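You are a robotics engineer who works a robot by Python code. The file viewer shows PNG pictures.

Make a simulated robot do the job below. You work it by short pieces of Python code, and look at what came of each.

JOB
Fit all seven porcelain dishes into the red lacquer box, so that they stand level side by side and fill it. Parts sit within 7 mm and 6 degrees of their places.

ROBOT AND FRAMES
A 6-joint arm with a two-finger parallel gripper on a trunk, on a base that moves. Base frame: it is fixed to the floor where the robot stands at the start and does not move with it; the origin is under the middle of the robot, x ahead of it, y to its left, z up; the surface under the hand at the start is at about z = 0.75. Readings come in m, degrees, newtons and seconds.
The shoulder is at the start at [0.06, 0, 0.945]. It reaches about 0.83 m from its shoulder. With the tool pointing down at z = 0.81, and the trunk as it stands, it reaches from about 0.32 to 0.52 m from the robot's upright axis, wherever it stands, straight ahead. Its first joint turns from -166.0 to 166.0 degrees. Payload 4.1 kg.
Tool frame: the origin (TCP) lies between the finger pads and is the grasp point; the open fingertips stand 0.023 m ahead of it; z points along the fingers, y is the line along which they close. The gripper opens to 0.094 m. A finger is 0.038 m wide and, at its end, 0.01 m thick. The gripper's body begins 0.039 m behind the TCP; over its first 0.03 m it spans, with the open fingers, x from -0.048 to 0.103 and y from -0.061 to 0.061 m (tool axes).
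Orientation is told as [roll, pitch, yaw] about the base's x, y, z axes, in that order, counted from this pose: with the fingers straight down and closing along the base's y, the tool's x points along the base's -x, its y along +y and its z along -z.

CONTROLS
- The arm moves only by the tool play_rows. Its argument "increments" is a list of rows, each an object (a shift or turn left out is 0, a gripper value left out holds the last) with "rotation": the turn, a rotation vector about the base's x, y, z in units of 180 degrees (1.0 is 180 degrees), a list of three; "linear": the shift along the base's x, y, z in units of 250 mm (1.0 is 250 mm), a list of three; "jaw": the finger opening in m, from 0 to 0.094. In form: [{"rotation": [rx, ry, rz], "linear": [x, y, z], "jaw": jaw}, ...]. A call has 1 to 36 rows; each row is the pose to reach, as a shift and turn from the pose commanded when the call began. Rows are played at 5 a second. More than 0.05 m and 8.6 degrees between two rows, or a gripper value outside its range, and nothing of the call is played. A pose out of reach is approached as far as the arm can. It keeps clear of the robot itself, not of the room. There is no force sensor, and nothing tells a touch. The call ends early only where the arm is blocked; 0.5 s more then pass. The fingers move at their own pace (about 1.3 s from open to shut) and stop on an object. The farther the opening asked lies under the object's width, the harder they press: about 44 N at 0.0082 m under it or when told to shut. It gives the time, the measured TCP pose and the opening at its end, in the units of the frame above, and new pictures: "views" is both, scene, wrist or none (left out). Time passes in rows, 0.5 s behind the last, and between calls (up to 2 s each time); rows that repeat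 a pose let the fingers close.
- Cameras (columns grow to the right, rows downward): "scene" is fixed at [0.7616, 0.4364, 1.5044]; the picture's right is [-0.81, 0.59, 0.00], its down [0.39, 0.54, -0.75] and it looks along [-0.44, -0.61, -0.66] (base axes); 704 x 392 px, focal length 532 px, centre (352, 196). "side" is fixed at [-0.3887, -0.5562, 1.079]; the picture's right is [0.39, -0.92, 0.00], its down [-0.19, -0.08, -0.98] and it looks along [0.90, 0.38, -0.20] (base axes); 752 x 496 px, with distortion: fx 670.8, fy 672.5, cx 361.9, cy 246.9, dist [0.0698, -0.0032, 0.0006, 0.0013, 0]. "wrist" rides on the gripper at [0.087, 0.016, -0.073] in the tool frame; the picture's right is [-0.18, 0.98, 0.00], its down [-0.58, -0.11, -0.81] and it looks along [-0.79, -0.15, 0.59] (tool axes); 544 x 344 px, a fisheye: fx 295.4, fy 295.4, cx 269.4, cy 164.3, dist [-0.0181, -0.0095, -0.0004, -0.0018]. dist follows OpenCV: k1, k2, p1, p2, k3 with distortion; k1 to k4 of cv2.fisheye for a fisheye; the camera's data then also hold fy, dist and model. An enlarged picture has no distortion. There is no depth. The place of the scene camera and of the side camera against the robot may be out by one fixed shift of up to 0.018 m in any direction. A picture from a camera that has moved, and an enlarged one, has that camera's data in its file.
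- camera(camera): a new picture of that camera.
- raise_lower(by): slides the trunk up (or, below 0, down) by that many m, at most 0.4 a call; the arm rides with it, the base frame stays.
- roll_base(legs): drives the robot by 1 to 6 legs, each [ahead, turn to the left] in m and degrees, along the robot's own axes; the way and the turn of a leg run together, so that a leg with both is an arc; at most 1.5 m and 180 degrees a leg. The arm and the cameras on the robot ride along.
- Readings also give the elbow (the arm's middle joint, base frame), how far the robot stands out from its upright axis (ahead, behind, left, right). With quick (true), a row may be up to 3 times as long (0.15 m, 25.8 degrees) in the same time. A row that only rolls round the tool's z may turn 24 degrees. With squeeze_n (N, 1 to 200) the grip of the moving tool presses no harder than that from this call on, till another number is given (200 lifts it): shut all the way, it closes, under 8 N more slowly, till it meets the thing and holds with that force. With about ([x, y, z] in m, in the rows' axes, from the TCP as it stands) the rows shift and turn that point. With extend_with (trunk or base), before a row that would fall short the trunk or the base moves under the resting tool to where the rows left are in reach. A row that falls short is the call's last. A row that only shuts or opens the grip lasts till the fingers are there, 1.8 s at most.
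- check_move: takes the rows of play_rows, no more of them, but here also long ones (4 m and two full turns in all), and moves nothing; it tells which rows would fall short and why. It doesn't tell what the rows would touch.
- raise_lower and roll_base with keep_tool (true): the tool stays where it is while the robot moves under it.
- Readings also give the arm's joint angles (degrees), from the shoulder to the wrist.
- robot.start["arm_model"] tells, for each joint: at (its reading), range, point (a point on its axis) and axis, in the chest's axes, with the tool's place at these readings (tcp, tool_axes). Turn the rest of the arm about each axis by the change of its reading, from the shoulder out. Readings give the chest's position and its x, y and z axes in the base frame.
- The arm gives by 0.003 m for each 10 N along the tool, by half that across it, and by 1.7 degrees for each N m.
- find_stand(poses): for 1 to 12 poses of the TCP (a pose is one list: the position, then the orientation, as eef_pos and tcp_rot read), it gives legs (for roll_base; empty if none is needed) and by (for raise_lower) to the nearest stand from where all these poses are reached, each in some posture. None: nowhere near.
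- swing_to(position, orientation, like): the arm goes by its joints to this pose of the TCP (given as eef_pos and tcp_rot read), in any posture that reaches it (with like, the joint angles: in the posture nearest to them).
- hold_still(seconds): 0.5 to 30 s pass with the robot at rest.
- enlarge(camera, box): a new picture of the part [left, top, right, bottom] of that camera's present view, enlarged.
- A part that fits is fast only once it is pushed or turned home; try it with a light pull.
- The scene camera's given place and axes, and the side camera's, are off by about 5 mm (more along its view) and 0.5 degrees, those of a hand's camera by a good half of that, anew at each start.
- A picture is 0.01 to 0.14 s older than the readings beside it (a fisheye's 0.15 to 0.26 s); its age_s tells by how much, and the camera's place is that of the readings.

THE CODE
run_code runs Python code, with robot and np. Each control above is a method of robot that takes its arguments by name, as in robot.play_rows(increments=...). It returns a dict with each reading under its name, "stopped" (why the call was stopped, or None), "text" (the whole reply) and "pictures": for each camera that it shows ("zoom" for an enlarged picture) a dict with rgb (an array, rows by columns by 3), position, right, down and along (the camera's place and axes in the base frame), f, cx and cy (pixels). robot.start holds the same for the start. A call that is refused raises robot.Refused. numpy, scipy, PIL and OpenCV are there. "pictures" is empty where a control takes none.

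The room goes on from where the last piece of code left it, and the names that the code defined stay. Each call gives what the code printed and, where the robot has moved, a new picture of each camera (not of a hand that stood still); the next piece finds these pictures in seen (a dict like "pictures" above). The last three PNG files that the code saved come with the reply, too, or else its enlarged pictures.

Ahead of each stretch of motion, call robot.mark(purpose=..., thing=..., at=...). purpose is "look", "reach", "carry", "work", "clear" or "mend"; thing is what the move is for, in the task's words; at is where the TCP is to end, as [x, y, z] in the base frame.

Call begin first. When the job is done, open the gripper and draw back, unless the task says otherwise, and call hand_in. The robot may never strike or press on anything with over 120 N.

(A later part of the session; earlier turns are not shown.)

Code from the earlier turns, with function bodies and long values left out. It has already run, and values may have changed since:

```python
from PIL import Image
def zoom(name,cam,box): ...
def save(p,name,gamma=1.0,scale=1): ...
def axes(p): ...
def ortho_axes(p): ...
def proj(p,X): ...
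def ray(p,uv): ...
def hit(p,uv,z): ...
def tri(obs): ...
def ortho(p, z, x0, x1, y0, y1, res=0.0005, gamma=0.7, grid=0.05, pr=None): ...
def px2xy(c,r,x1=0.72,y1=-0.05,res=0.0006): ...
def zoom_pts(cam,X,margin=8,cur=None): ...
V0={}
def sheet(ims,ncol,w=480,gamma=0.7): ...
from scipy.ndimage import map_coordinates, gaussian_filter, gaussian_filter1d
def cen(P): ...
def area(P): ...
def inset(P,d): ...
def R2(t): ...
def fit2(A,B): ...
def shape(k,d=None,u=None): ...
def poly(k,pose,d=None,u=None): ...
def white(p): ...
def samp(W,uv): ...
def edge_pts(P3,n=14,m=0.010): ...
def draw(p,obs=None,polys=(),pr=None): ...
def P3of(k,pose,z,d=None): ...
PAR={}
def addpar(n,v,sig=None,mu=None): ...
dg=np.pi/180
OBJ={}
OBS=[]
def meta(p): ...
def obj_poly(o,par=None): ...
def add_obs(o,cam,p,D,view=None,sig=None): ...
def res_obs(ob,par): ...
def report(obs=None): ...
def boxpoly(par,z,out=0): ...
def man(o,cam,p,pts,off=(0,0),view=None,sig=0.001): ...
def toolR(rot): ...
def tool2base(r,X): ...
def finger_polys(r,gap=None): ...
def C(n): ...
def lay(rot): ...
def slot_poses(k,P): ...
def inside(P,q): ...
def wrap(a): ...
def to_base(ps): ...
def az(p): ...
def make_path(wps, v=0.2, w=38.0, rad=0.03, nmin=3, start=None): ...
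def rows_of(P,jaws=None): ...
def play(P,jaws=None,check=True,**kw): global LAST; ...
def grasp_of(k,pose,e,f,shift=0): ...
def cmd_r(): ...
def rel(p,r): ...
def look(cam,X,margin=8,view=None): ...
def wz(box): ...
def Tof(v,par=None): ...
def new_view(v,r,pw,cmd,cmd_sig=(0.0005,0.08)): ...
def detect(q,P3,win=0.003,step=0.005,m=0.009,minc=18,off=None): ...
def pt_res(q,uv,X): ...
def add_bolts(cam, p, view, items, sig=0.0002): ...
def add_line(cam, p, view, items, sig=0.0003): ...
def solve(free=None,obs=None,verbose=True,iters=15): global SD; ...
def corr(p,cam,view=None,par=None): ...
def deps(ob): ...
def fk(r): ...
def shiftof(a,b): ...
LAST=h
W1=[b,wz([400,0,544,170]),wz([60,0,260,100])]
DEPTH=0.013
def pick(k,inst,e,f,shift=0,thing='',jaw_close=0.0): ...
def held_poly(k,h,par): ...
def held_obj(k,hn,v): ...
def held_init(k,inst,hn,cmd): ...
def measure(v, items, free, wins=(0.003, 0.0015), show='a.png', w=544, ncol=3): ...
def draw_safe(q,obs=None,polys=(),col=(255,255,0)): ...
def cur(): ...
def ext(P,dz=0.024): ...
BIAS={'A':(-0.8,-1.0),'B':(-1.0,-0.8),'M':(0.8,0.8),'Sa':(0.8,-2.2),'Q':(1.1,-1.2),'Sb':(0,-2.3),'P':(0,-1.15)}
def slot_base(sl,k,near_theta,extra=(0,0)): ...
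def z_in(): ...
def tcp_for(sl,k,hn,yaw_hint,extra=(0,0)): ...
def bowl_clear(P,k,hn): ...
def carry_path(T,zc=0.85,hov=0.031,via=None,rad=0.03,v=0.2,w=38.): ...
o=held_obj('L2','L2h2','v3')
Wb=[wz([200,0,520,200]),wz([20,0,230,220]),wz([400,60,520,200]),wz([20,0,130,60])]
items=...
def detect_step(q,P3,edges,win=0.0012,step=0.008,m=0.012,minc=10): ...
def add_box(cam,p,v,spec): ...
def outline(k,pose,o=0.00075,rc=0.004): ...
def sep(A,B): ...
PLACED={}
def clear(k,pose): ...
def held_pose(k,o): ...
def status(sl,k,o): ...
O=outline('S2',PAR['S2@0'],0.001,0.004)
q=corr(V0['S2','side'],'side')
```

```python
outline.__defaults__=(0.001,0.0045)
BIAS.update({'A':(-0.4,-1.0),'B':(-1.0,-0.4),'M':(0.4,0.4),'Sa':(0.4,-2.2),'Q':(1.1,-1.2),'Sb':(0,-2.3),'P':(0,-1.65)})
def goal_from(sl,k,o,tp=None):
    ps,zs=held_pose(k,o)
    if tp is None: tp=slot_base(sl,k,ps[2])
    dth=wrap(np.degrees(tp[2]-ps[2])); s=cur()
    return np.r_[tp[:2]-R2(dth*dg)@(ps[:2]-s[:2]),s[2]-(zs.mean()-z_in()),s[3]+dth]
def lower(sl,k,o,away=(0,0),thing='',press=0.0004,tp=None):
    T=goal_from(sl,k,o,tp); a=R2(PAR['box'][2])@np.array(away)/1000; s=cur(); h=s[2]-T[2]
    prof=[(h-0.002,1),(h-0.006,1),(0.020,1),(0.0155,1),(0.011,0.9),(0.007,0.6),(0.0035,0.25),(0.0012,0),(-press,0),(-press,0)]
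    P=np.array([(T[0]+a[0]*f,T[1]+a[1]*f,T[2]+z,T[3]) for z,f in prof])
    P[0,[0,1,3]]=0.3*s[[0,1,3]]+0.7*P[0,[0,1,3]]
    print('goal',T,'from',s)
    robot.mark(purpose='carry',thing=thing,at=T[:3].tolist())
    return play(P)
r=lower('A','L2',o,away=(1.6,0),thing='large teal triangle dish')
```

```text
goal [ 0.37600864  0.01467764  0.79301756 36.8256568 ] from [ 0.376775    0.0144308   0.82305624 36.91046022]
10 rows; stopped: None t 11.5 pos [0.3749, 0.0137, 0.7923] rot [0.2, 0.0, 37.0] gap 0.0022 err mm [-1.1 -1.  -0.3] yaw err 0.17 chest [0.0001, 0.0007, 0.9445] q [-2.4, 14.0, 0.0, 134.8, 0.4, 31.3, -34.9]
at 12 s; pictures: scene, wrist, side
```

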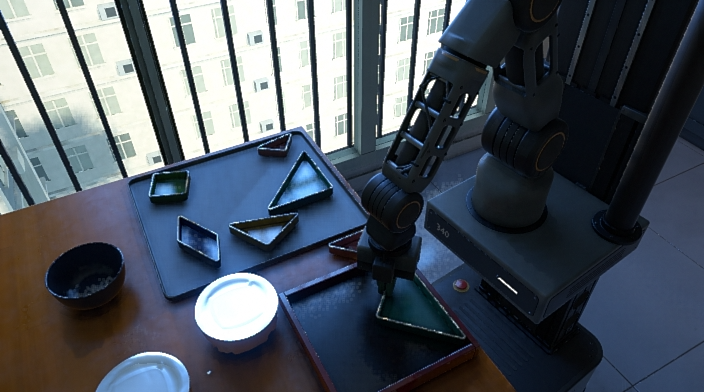

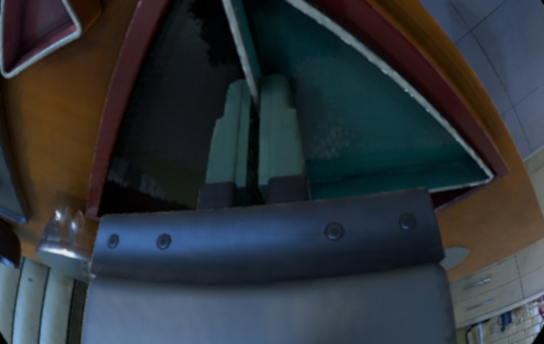

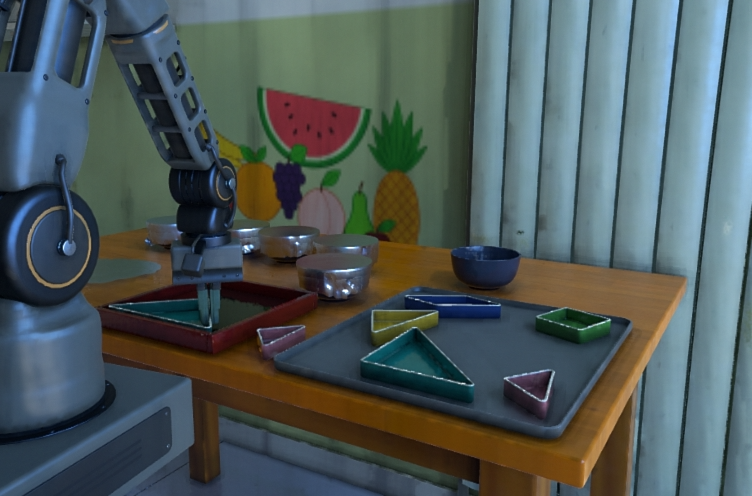

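```python
new_view('v4',LAST,seen['wrist'],cur(),(0.001,0.25))
addpar('L2h3',PAR['L2h2'],[0.001]*3+[0.02]*3); o=held_obj('L2','L2h3','v4')
Wb=[wz([200,0,520,200]),wz([0,0,230,220]),wz([400,60,520,200])]
items=[('wrist',Wb[0],[o]),('wrist',Wb[2],[o]),('wrist',Wb[1],['S2@0']),('side',look('side',ext(obj_poly(o))),[o]),('scene',look('scene',ext(obj_poly(o))),[o])]
measure('v4',items,['v4','L2h3'])
add_box('wrist',Wb[0],'v4',[('box_out',[3])]); add_box('wrist',Wb[1],'v4',[('box_in',[0]),('box_out',[0])])
ps,zs,tp=status('A','L2',o)
Image.fromarray(sheet([draw_safe(corr(p,'wrist','v4'),None,[obj_poly('box_out')]) for p in Wb[:2]],2,w=800,gamma=0.5)).save('b.png')
```

```text
v4 reading-cmd [-1.1 -1.  -0.3  2.8  2.1  3. ] cam-cmd [0.3 0.2 0.8 3.3 3.3 5.3]
v4 [ 0.7 -0.5  0.7  1.4  2.3  4.6] +- [0.2 0.2 0.2 1.  1.2 1. ]
L2h3 [   23.6    49.1   -10.7    -3.     -1.1 -2359.2] +- [0.2 0.2 0.2 3.3 3.  2. ]
L2h3:v4 wrist n28 0.10 | L2h3:v4 wrist n16 0.06 | S2@0 wrist n26 0.66 | L2h3:v4 side n45 0.04 | L2h3:v4 scene n34 0.20
box_out [3] 27 [(3, np.float64(-0.9))]
box_in [0] 25 [(0, np.float64(0.15))]
box_out [0] 27 [(0, np.float64(0.3))]
offset from target (box axes) mm [ 0.42 -0.08] deg 0.12 corner z above seated [0.7 0.6 0.7] clear {'-x': 0.8, '-y': 7.9, '+y': 10.2} at target {'-x': 0.5, '-y': 8.1, '+y': 10.1}
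at 12 s; pictures: a.png, b.png
```

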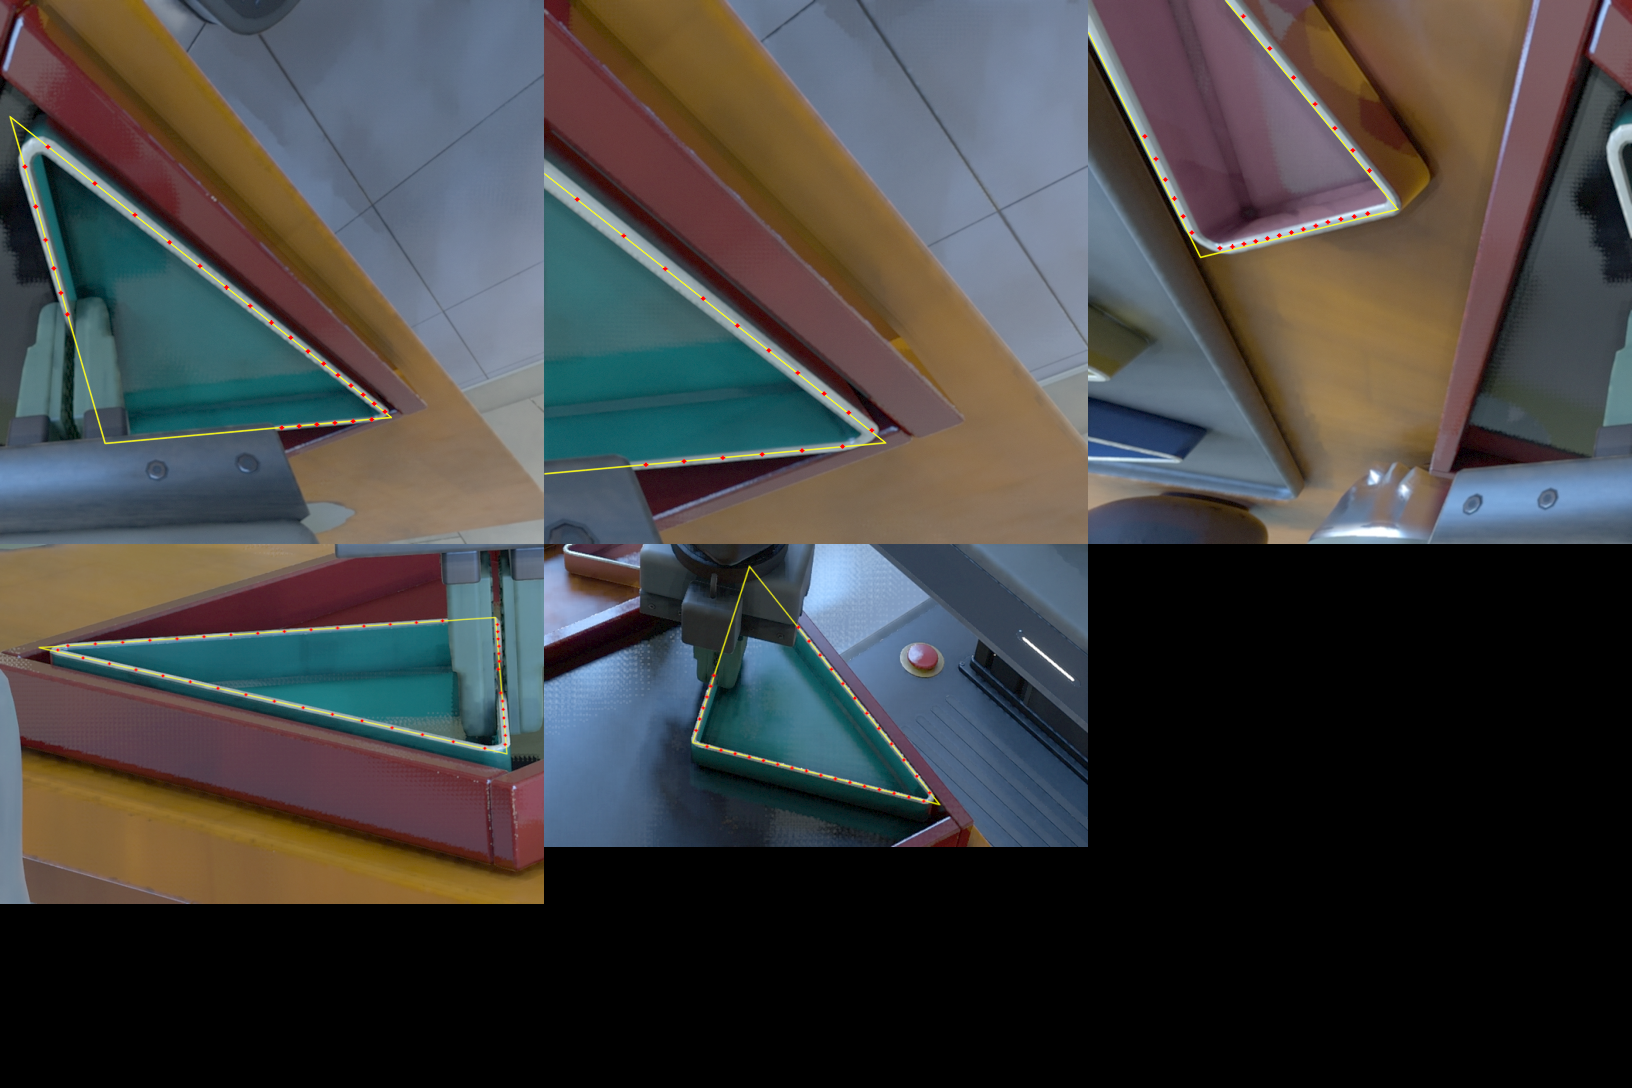

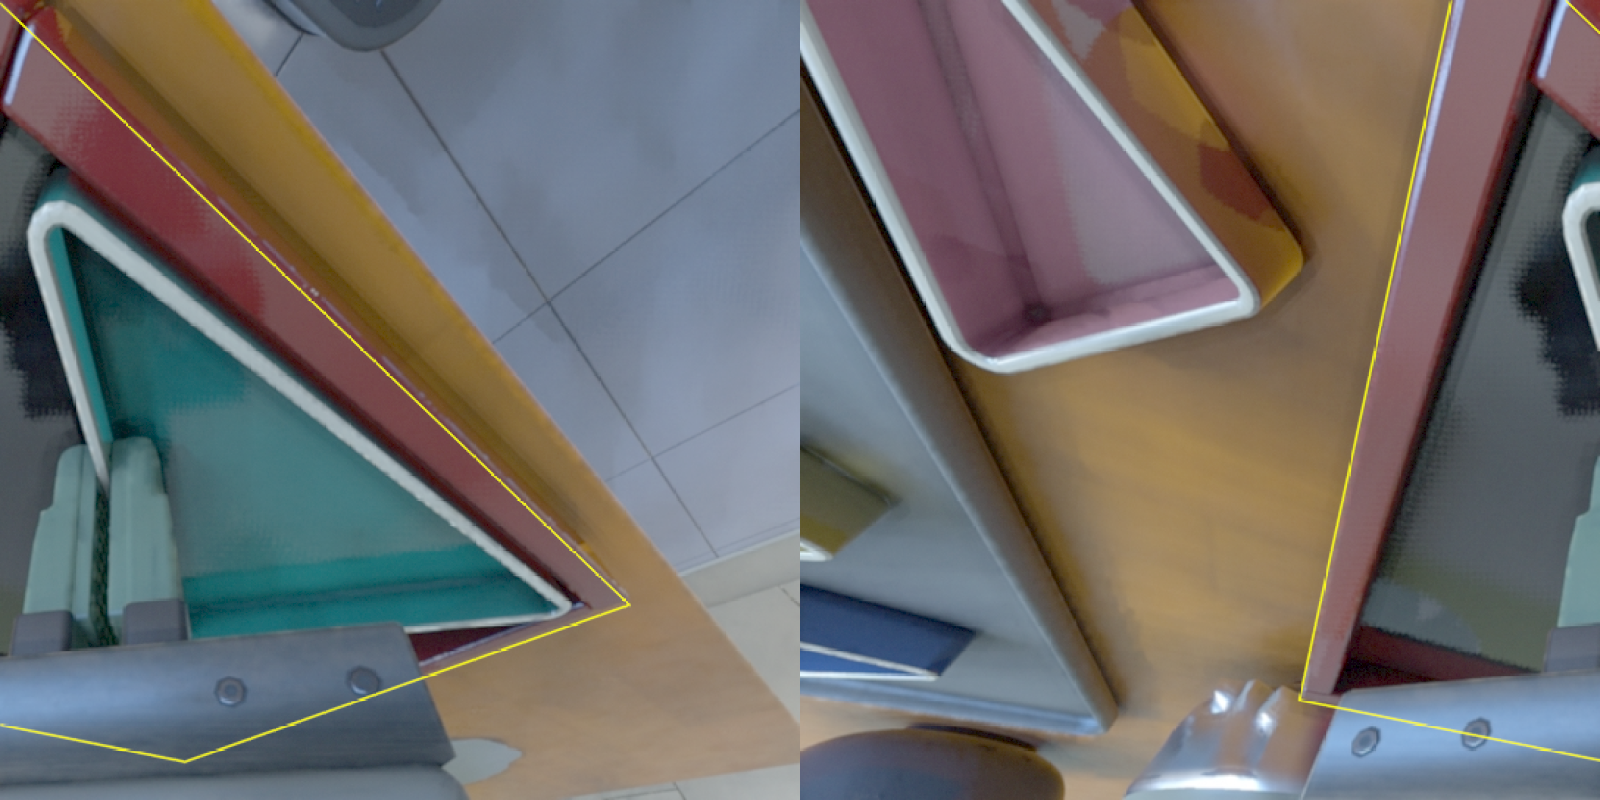

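```python
wo=[ob for ob in OBS if ob['view']=='v4' and ob['cam']=='wrist' and not ob['o'].startswith('L2h')]
sv=PAR['v4'].copy(); solve(free=['v4'],obs=wo); report(wo); PAR['v4'][:]=sv
def boxcheck(idx=(0,1,3),cams=('scene','side')):
    ims=[]
    for cam in cams:
        for i in idx:
            c=obj_poly('box_in')[i]; X=c+np.array([[a,b,z] for a in(-.03,.03) for b in (-.03,.03) for z in (0,-0.03)])
            p=look(cam,X,2); ims.append(draw_safe(corr(p,cam),None,[obj_poly('box_in'),obj_poly('box_out')]))
    return sheet(ims,2,w=752,gamma=0.55)
Image.fromarray(boxcheck((0,3))).save('a.png')
```

```text
v4 [ 1.1 -0.7  1.   1.8  2.2  3.9] +- [0.2 0.1 0.3 1.1 1.2 0.9]
S2@0 wrist v4 0.38 | box_out wrist v4 0.39 | box_in wrist v4 0.26 | box_out wrist v4 0.06
at 12 s; pictures: a.png
```

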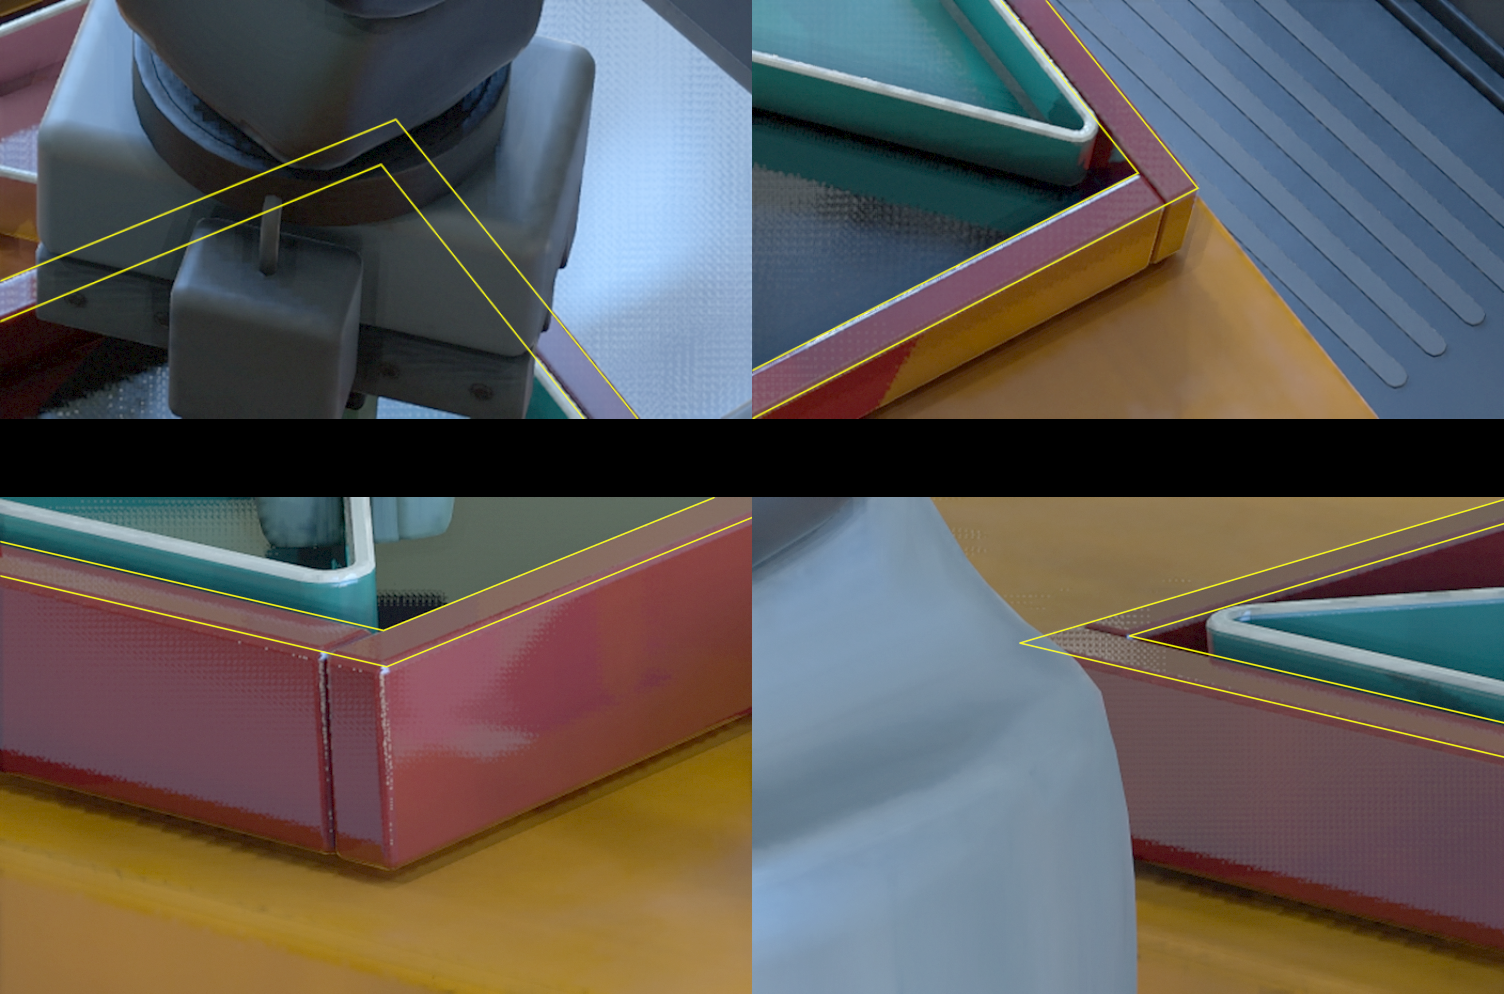

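```python
addpar('z_in',0.7826,0.002)
def z_in(): return PAR['z_in'][0]
def placed(sl,k,o):
    ps,_=held_pose(k,o); addpar(k+'@1',ps,[0.003,0.003,0.03]); OBJ[k+'@1']=('dish',k,'z_in'); PLACED[sl]=(k,k+'@1')
def release(thing,jaw=0.012,up=0.032):
    s=cur(); robot.mark(purpose='clear',thing=thing,at=[s[0],s[1],s[2]+up])
    P=np.vstack([s,make_path([(s[0],s[1],s[2]+up,s[3])],v=0.12)])
    return play(P,[jaw]+[None]*(len(P)-1))
def settle(P): return np.vstack([P[:-1],P[-1]+(P[-2]-P[-1])*0.15,P[-1],P[-1]])
def reach(k,inst,e,f,thing,yaw_hint,jaw=0.02,shift=0,zc=0.85,hov=0.035,via=None,w=38.,g=None):
    if g is None: g,y=grasp_of(k,PAR[inst],e,f,shift)
    else: g,y=g
    y=yaw_hint+wrap(y-yaw_hint); z=PAR[OBJ[inst][2]][0]-DEPTH+0.023; s=cur()
    robot.mark(purpose='reach',thing=thing,at=[g[0],g[1],z])
    a=s+(np.r_[g,0,y]-s)*0.1; a[2]=zc
    P=make_path([a]+(via or [])+[(g[0],g[1],zc,y),(g[0],g[1],z+hov,y)],rad=0.025,w=w)
    P=np.vstack([P[:-1],P[-1]+(P[-2]-P[-1])*0.15,P[-1]])
    return play(P,[jaw]*len(P))
placed('A','L2',o)
release('large teal triangle dish')
r=reach('L1','L1@0',2,180,'second large teal triangle dish',-8)
```

```text
4 rows; stopped: None t 13.1 pos [0.3751, 0.0144, 0.8258] rot [0.2, -0.1, 37.0] gap 0.0126 err mm [-0.9 -0.3  1.2] yaw err 0.17 chest [0.0, 0.0006, 0.9445] q [-2.4, 8.6, 0.0, 134.1, 0.3, 37.3, -34.9]
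12 rows; stopped: None t 15.8 pos [0.3798, -0.2629, 0.8211] rot [-0.1, -0.1, -8.0] gap 0.0202 err mm [0.6 0.2 0.1] yaw err 0.15 chest [0.0001, 0.0006, 0.9445] q [39.5, 23.2, 0.0, 113.4, -0.1, 43.3, -31.4]
at 16 s; pictures: scene, wrist, side
```

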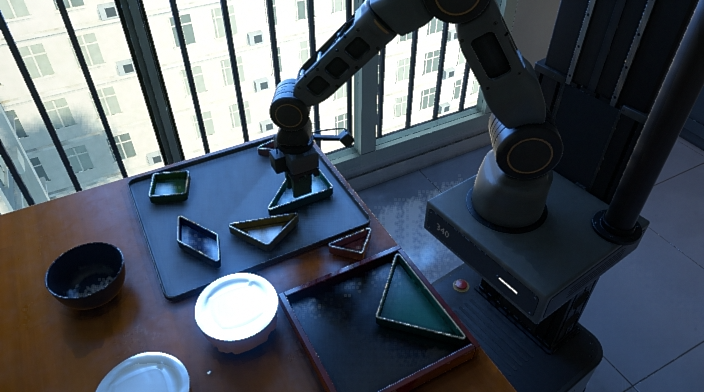

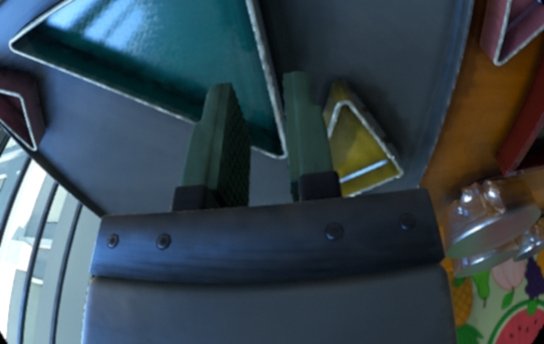

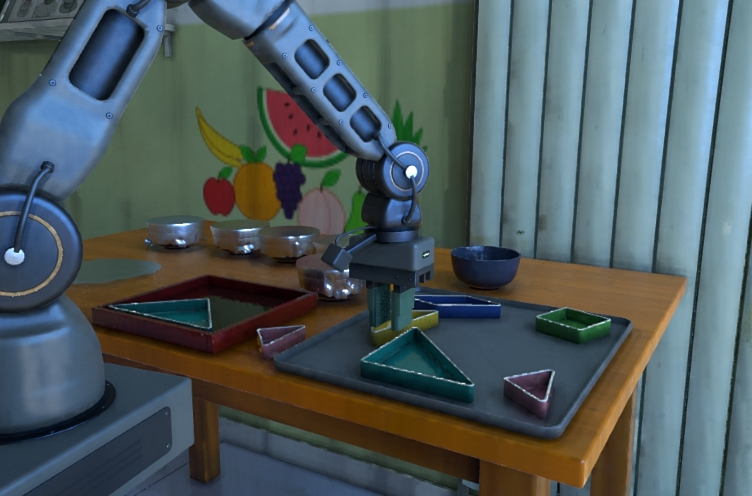

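```python
new_view('v5',LAST,seen['wrist'],cur(),(0.0007,0.12))
PA=obj_poly('L2@1')
items=[('wrist',wz([0,0,300,170]),['L1@0']),('wrist',wz([320,70,420,205]),['M@0']),('side',look('side',ext(PA)),['L2@1']),('scene',look('scene',ext(PA)),['L2@1'])]
measure('v5',items,['v5','L2@1','z_in'],ncol=2,w=640)
print(clear('L2',PAR['L2@1']))
r=pick('L1','L1@0',2,180,thing='second large teal triangle dish')
```

```text
v5 reading-cmd [ 0.6  0.2  0.1 -2.  -1.5  2.6] cam-cmd [ 0.5 -0.3  0.5 -1.  -0.2  3.3]
z_in [782.2] +- [0.1]
L2@1 [  365.9    67.6 -1712.4] +- [0.2 0.2 2.6]
v5 [ 0.5 -0.8  1.  -1.6 -1.1  2.1] +- [0.2 0.1 0.2 1.  1.  0.8]
L1@0 wrist n45 0.16 | M@0 wrist n29 0.08 | L2@1 side n48 0.04 | L2@1 scene n48 0.09
{'-x': 0.8, '-y': 7.9, '+y': 10.2}
grasp [ 0.37919503 -0.2631199 ] -8.146890174550322 0.7859698187803622
7 rows; stopped: None t 17.9 pos [0.379, -0.2621, 0.786] rot [-0.1, 0.0, -8.0] gap 0.0023 err mm [-0.2  1.   0. ] yaw err 0.15 chest [0.0001, 0.0006, 0.9445] q [39.5, 27.4, 0.0, 114.3, -0.1, 38.3, -31.4]
at 18 s; pictures: scene, wrist, side, a.png
```

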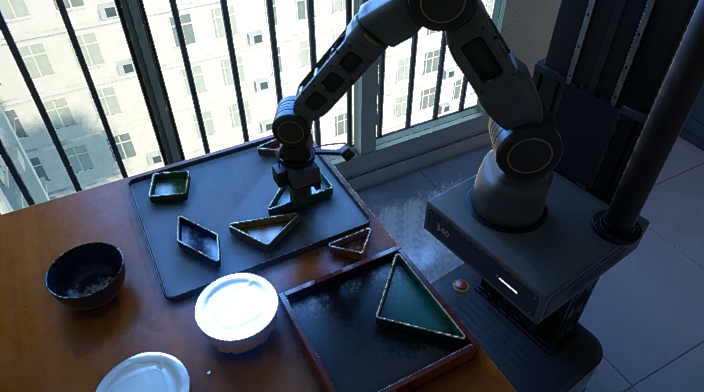

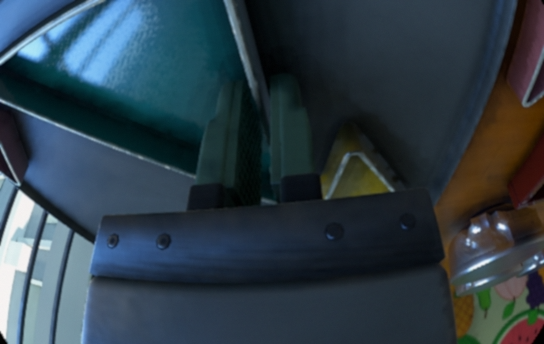

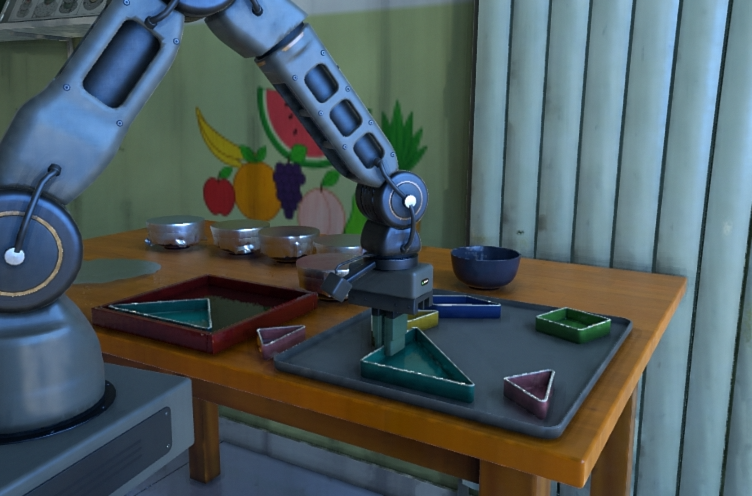

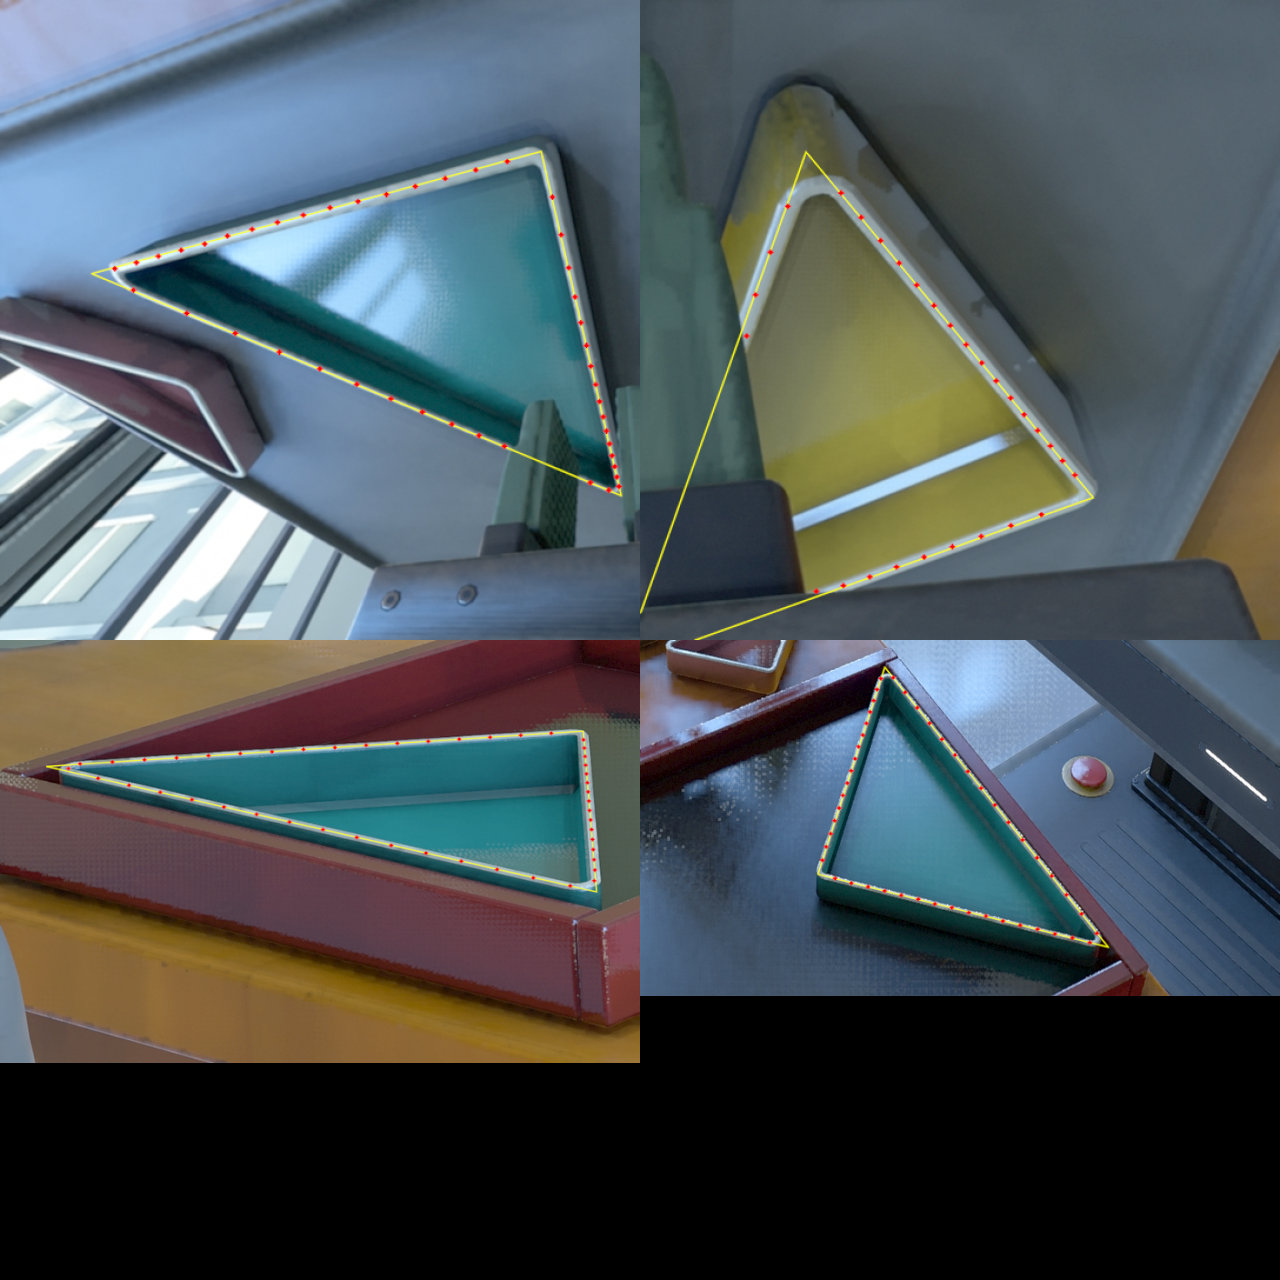

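```python
held_init('L1','L1@0','L1h',cur())
T=tcp_for('B','L1','L1h',-53,extra=(1.5,1.5)); print(T)
P=carry_path(T,zc=0.845); print(len(P),bowl_clear(P,'L1','L1h'))
assert bowl_clear(P,'L1','L1h')>0.008
robot.mark(purpose='carry',thing='second large teal triangle dish',at=T[:3].tolist())
r=play(P)
```

```text
[  0.48287607  -0.00309986   0.79215498 -53.2053552 ]
13 0.01567713500642881
13 rows; stopped: None t 20.8 pos [0.4822, -0.003, 0.8241] rot [0.1, -0.2, -53.4] gap 0.0025 err mm [-0.7  0.1  0.9] yaw err -0.19 chest [0.0002, 0.0006, 0.9445] q [0.4, 24.0, 0.0, 111.4, -0.1, 44.4, 53.0]
at 21 s; pictures: scene, wrist, side
```

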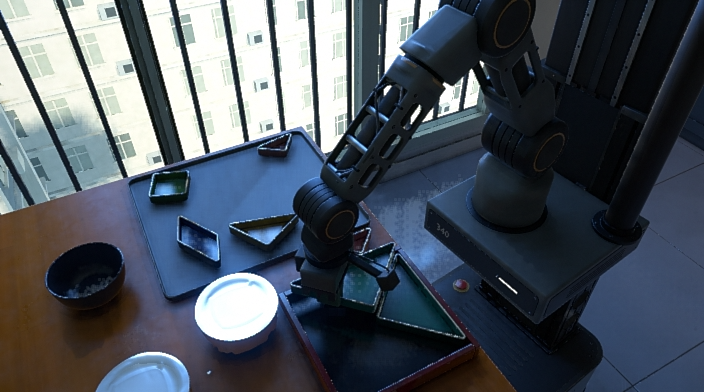

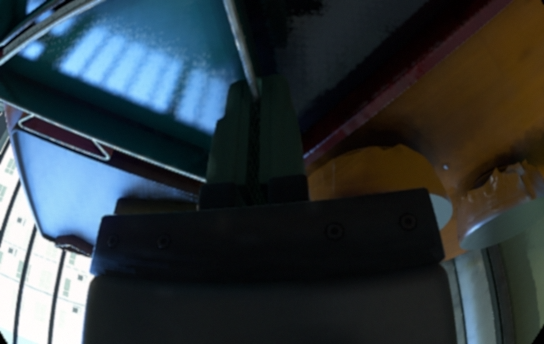

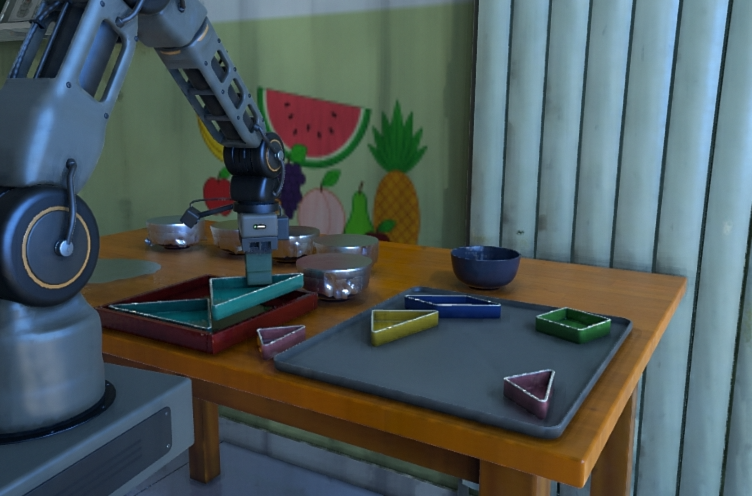

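```python
new_view('v6',LAST,seen['wrist'],cur(),(0.001,0.25))
o=held_obj('L1','L1h','v6')
Wb=[wz([0,0,290,200]),wz([200,0,544,200])]
items=[('wrist',Wb[0],[o,'L2@1']),('side',look('side',ext(obj_poly(o))),[o]),('scene',look('scene',ext(obj_poly(o))),[o])]
measure('v6',items,['v6','L1h'])
add_box('wrist',Wb[1],'v6',[('box_in',[1]),('box_out',[1])])
ps,zs,tp=status('B','L1',o)
Image.fromarray(sheet([draw_safe(corr(p,'wrist','v6'),None,[obj_poly('box_in'),obj_poly('box_out')]) for p in Wb[:2]],2,w=800,gamma=0.5)).save('b.png')
```

```text
v6 reading-cmd [-0.7  0.1  0.9 -1.8 -3.5 -3.4] cam-cmd [-0.4  0.8  0.4 -1.6 -1.6 -0.7]
L1h [-23.9 -49.5 -11.1   5.1  -0.3 783.5] +- [0.1 0.2 0.2 2.8 3.2 2.3]
v6 [ 0.2 -0.2  0.7 -1.8 -2.4 -1.3] +- [0.2 0.2 0.2 1.2 1.1 1.1]
L1h:v6 wrist n33 0.05 | L2@1 wrist n17 0.35 | L1h:v6 side n43 0.04 | L1h:v6 scene n27 0.21
box_in [1] 5 [(1, np.float64(0.7))]
box_out [1] 15 [(1, np.float64(0.8))]
offset from target (box axes) mm [1.93 1.12] deg -0.18 corner z above seated [30.7 29.8 31.1] clear {'-x': 9.6, '+x': 7.9, '-y': 1.7, 'A': 0.9} at target {'-x': 7.7, '+x': 9.7, '-y': 0.9, 'A': 0.6}
at 21 s; pictures: a.png, b.png
```

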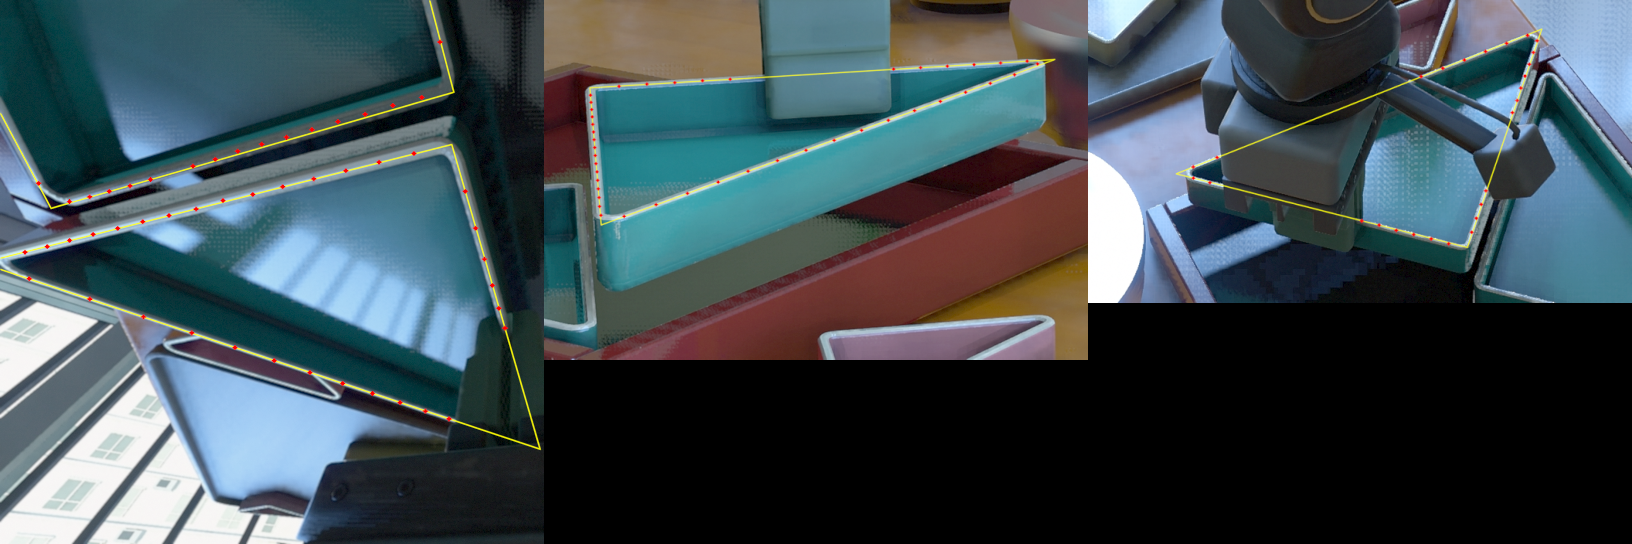

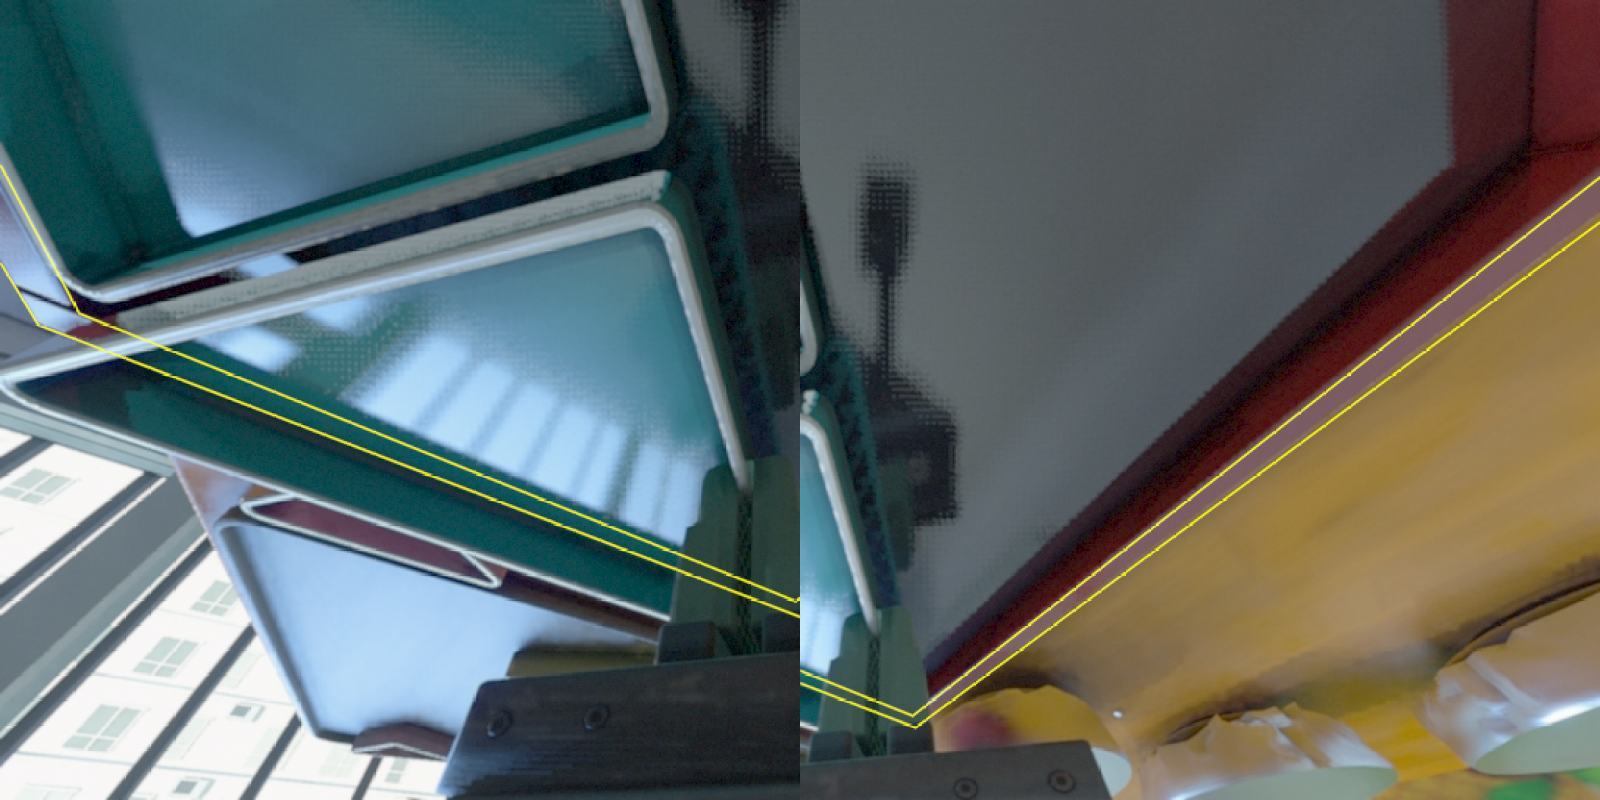

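```python
OBS[:]=[ob for ob in OBS if not (ob['view'] in('v4','v6') and ob['o'].startswith('box'))]
BIAS['B']=(-0.6,-0.4)
r=lower('B','L1',o,away=(3.0,1.1),thing='second large teal triangle dish',press=0.0008)
def seated(v,k,sl,hprev,hn,wboxes,others=(),sig=(0.001,0.25)):
    global seen
    seen={c:robot.camera(camera=c)['pictures'][c] for c in('scene','side','wrist')}
    new_view(v,LAST,seen['wrist'],cur(),sig)
    addpar(hn,PAR[hprev],[0.001]*3+[0.02]*3); o=held_obj(k,hn,v)
    items=[('wrist',wz(b),[o]+list(others)) for b in wboxes]+[(c,look(c,ext(obj_poly(o))),[o]) for c in('side','scene')]
    measure(v,items,[v,hn]); status(sl,k,o); return o
o=seated('v7','L1','B','L1h','L1h2',[[0,0,290,200]],['L2@1'])
```

```text
goal [  0.48117065  -0.00381598   0.79263276 -53.02067888] from [  0.48287607  -0.00309986   0.82315498 -53.2053552 ]
10 rows; stopped: None t 22.9 pos [0.481, -0.0051, 0.7926] rot [-0.1, -0.1, -53.2] gap 0.0025 err mm [-0.2 -1.3  0.8] yaw err -0.18 chest [0.0001, 0.0006, 0.9446] q [0.6, 27.6, 0.0, 112.5, -0.1, 40.0, 52.8]
v7 reading-cmd [-0.2 -1.3  0.8 -2.4  0.3 -3.1] cam-cmd [ 0.4  0.8 -0.  -0.9  0.5 -2.3]
v7 [ 0.3 -0.7  0.9 -1.9  1.  -2.2] +- [0.2 0.2 0.3 1.2 1.1 1.1]
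L1h2 [-24.2 -49.4 -10.8   2.5   0.1 781.3] +- [0.1 0.2 0.2 2.8 3.2 2.4]
L1h2:v7 wrist n32 0.16 | L2@1 wrist n14 0.18 | L1h2:v7 side n44 0.08 | L1h2:v7 scene n29 0.20
offset from target (box axes) mm [-0.   -0.15] deg -0.18 corner z above seated [-0.1 -0.2 -0. ] clear {'-x': 8.0, '+x': 9.4, '-y': 0.4, 'A': 0.7} at target {'-x': 8.1, '+x': 9.3, '-y': 0.9, 'A': 0.9}
at 23 s; pictures: scene, wrist, side, a.png
```

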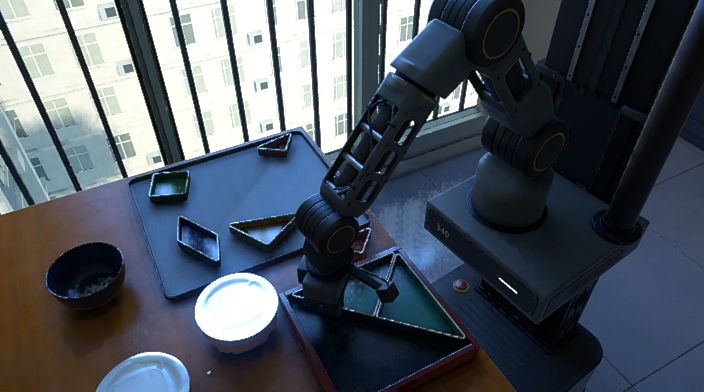

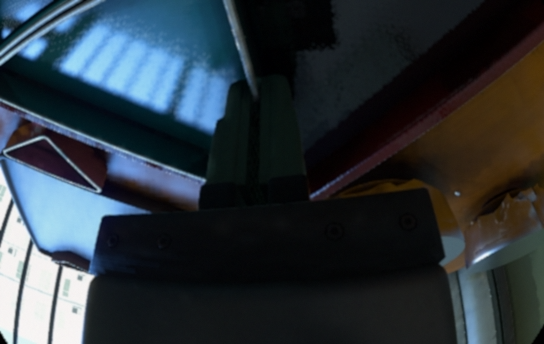

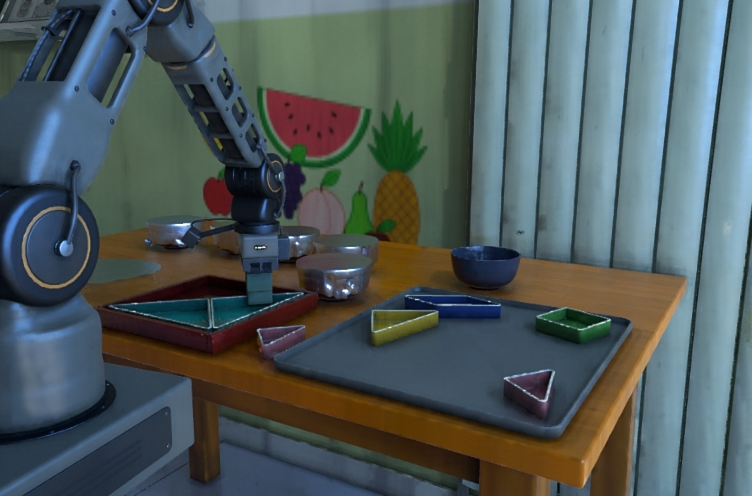

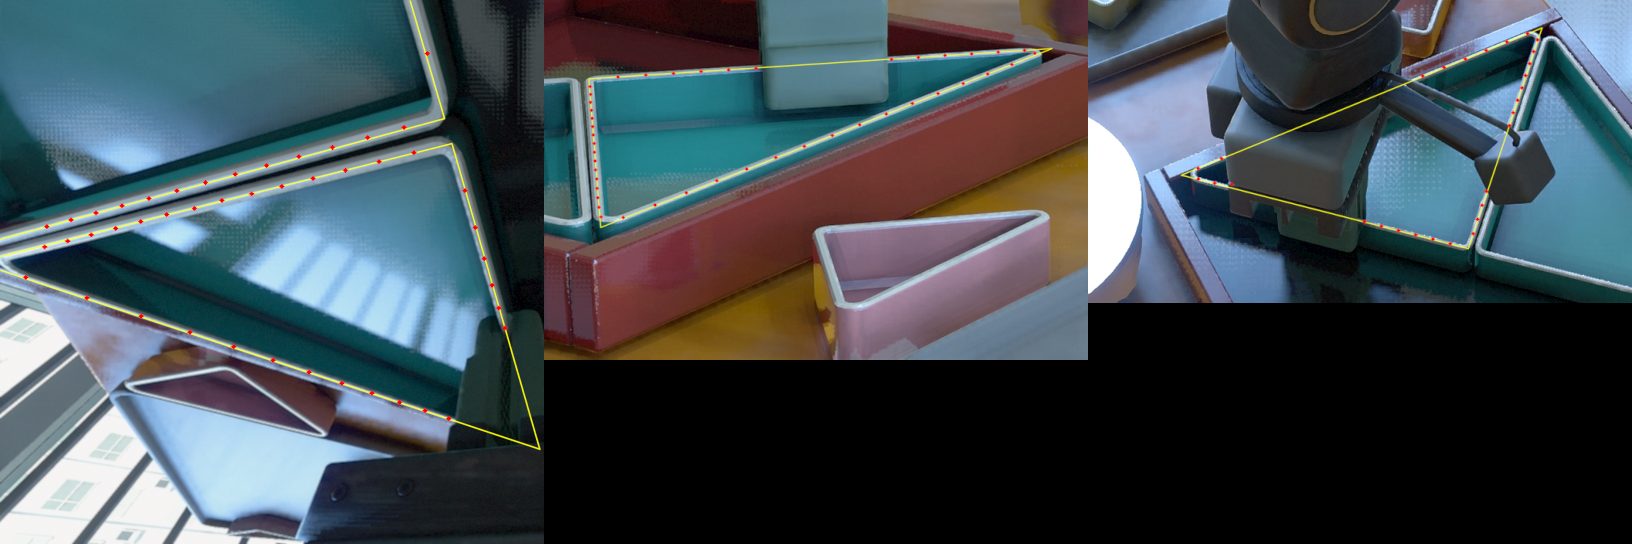

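```python
placed('B','L1',o)
release('second large teal triangle dish')
r=reach('M','M@0',1,0,'yellow triangle dish',-23)
seen={c:robot.camera(camera=c)['pictures'][c] for c in('scene','side','wrist')}
new_view('v8',LAST,seen['wrist'],cur(),(0.0007,0.12))
items=[('wrist',wz([220,0,480,180]),['M@0']),('side',look('side',ext(obj_poly('L1@1'))),['L1@1']),('side',look('side',ext(obj_poly('L2@1'))),['L2@1']),('scene',look('scene',ext(obj_poly('L1@1'))),['L1@1']),('scene',look('scene',ext(obj_poly('L2@1'))),['L2@1'])]
measure('v8',items,['v8','L1@1','L2@1','z_in'])
print(clear('L1',PAR['L1@1']),clear('L2',PAR['L2@1']))
```

```text
4 rows; stopped: None t 24.8 pos [0.4808, -0.004, 0.8235] rot [0.0, -0.1, -53.1] gap 0.0122 err mm [-0.4 -0.2 -0.3] yaw err -0.08 chest [0.0001, 0.0006, 0.9445] q [0.6, 23.7, 0.0, 111.8, -0.1, 44.5, 52.6]
12 rows; stopped: None t 27.5 pos [0.4687, -0.2581, 0.8205] rot [0.2, 0.1, -23.4] gap 0.0205 err mm [ 0.1 -1.  -0.5] yaw err -0.22 chest [0.0001, 0.0006, 0.9445] q [32.4, 33.4, 0.0, 96.4, 0.3, 50.3, -9.2]
v8 reading-cmd [ 0.1 -1.  -0.5  3.9  0.2 -3.8] cam-cmd [ 0.7 -0.7 -0.8  4.4  2.2 -2. ]
z_in [782.1] +- [0.1]
L2@1 [  365.9    67.7 -1711.6] +- [0.1 0.1 1.6]
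L1@1 [ 427.5  -15.1 -142.6] +- [0.2 0.2 2.6]
v8 [ 0.5 -1.  -0.2  3.   0.7 -2.3] +- [0.2 0.1 0.3 1.1 1.1 1. ]
M@0 wrist n41 0.08 | L1@1 side n48 0.05 | L2@1 side n48 0.05 | L1@1 scene n48 0.09 | L2@1 scene n48 0.12
{'-x': 8.3, '+x': 9.2, '-y': 0.3, 'A': 1.4} {'-x': 0.7, '-y': 8.0, '+y': 10.2, 'B': 1.4}
at 28 s; pictures: scene, wrist, side, a.png
```

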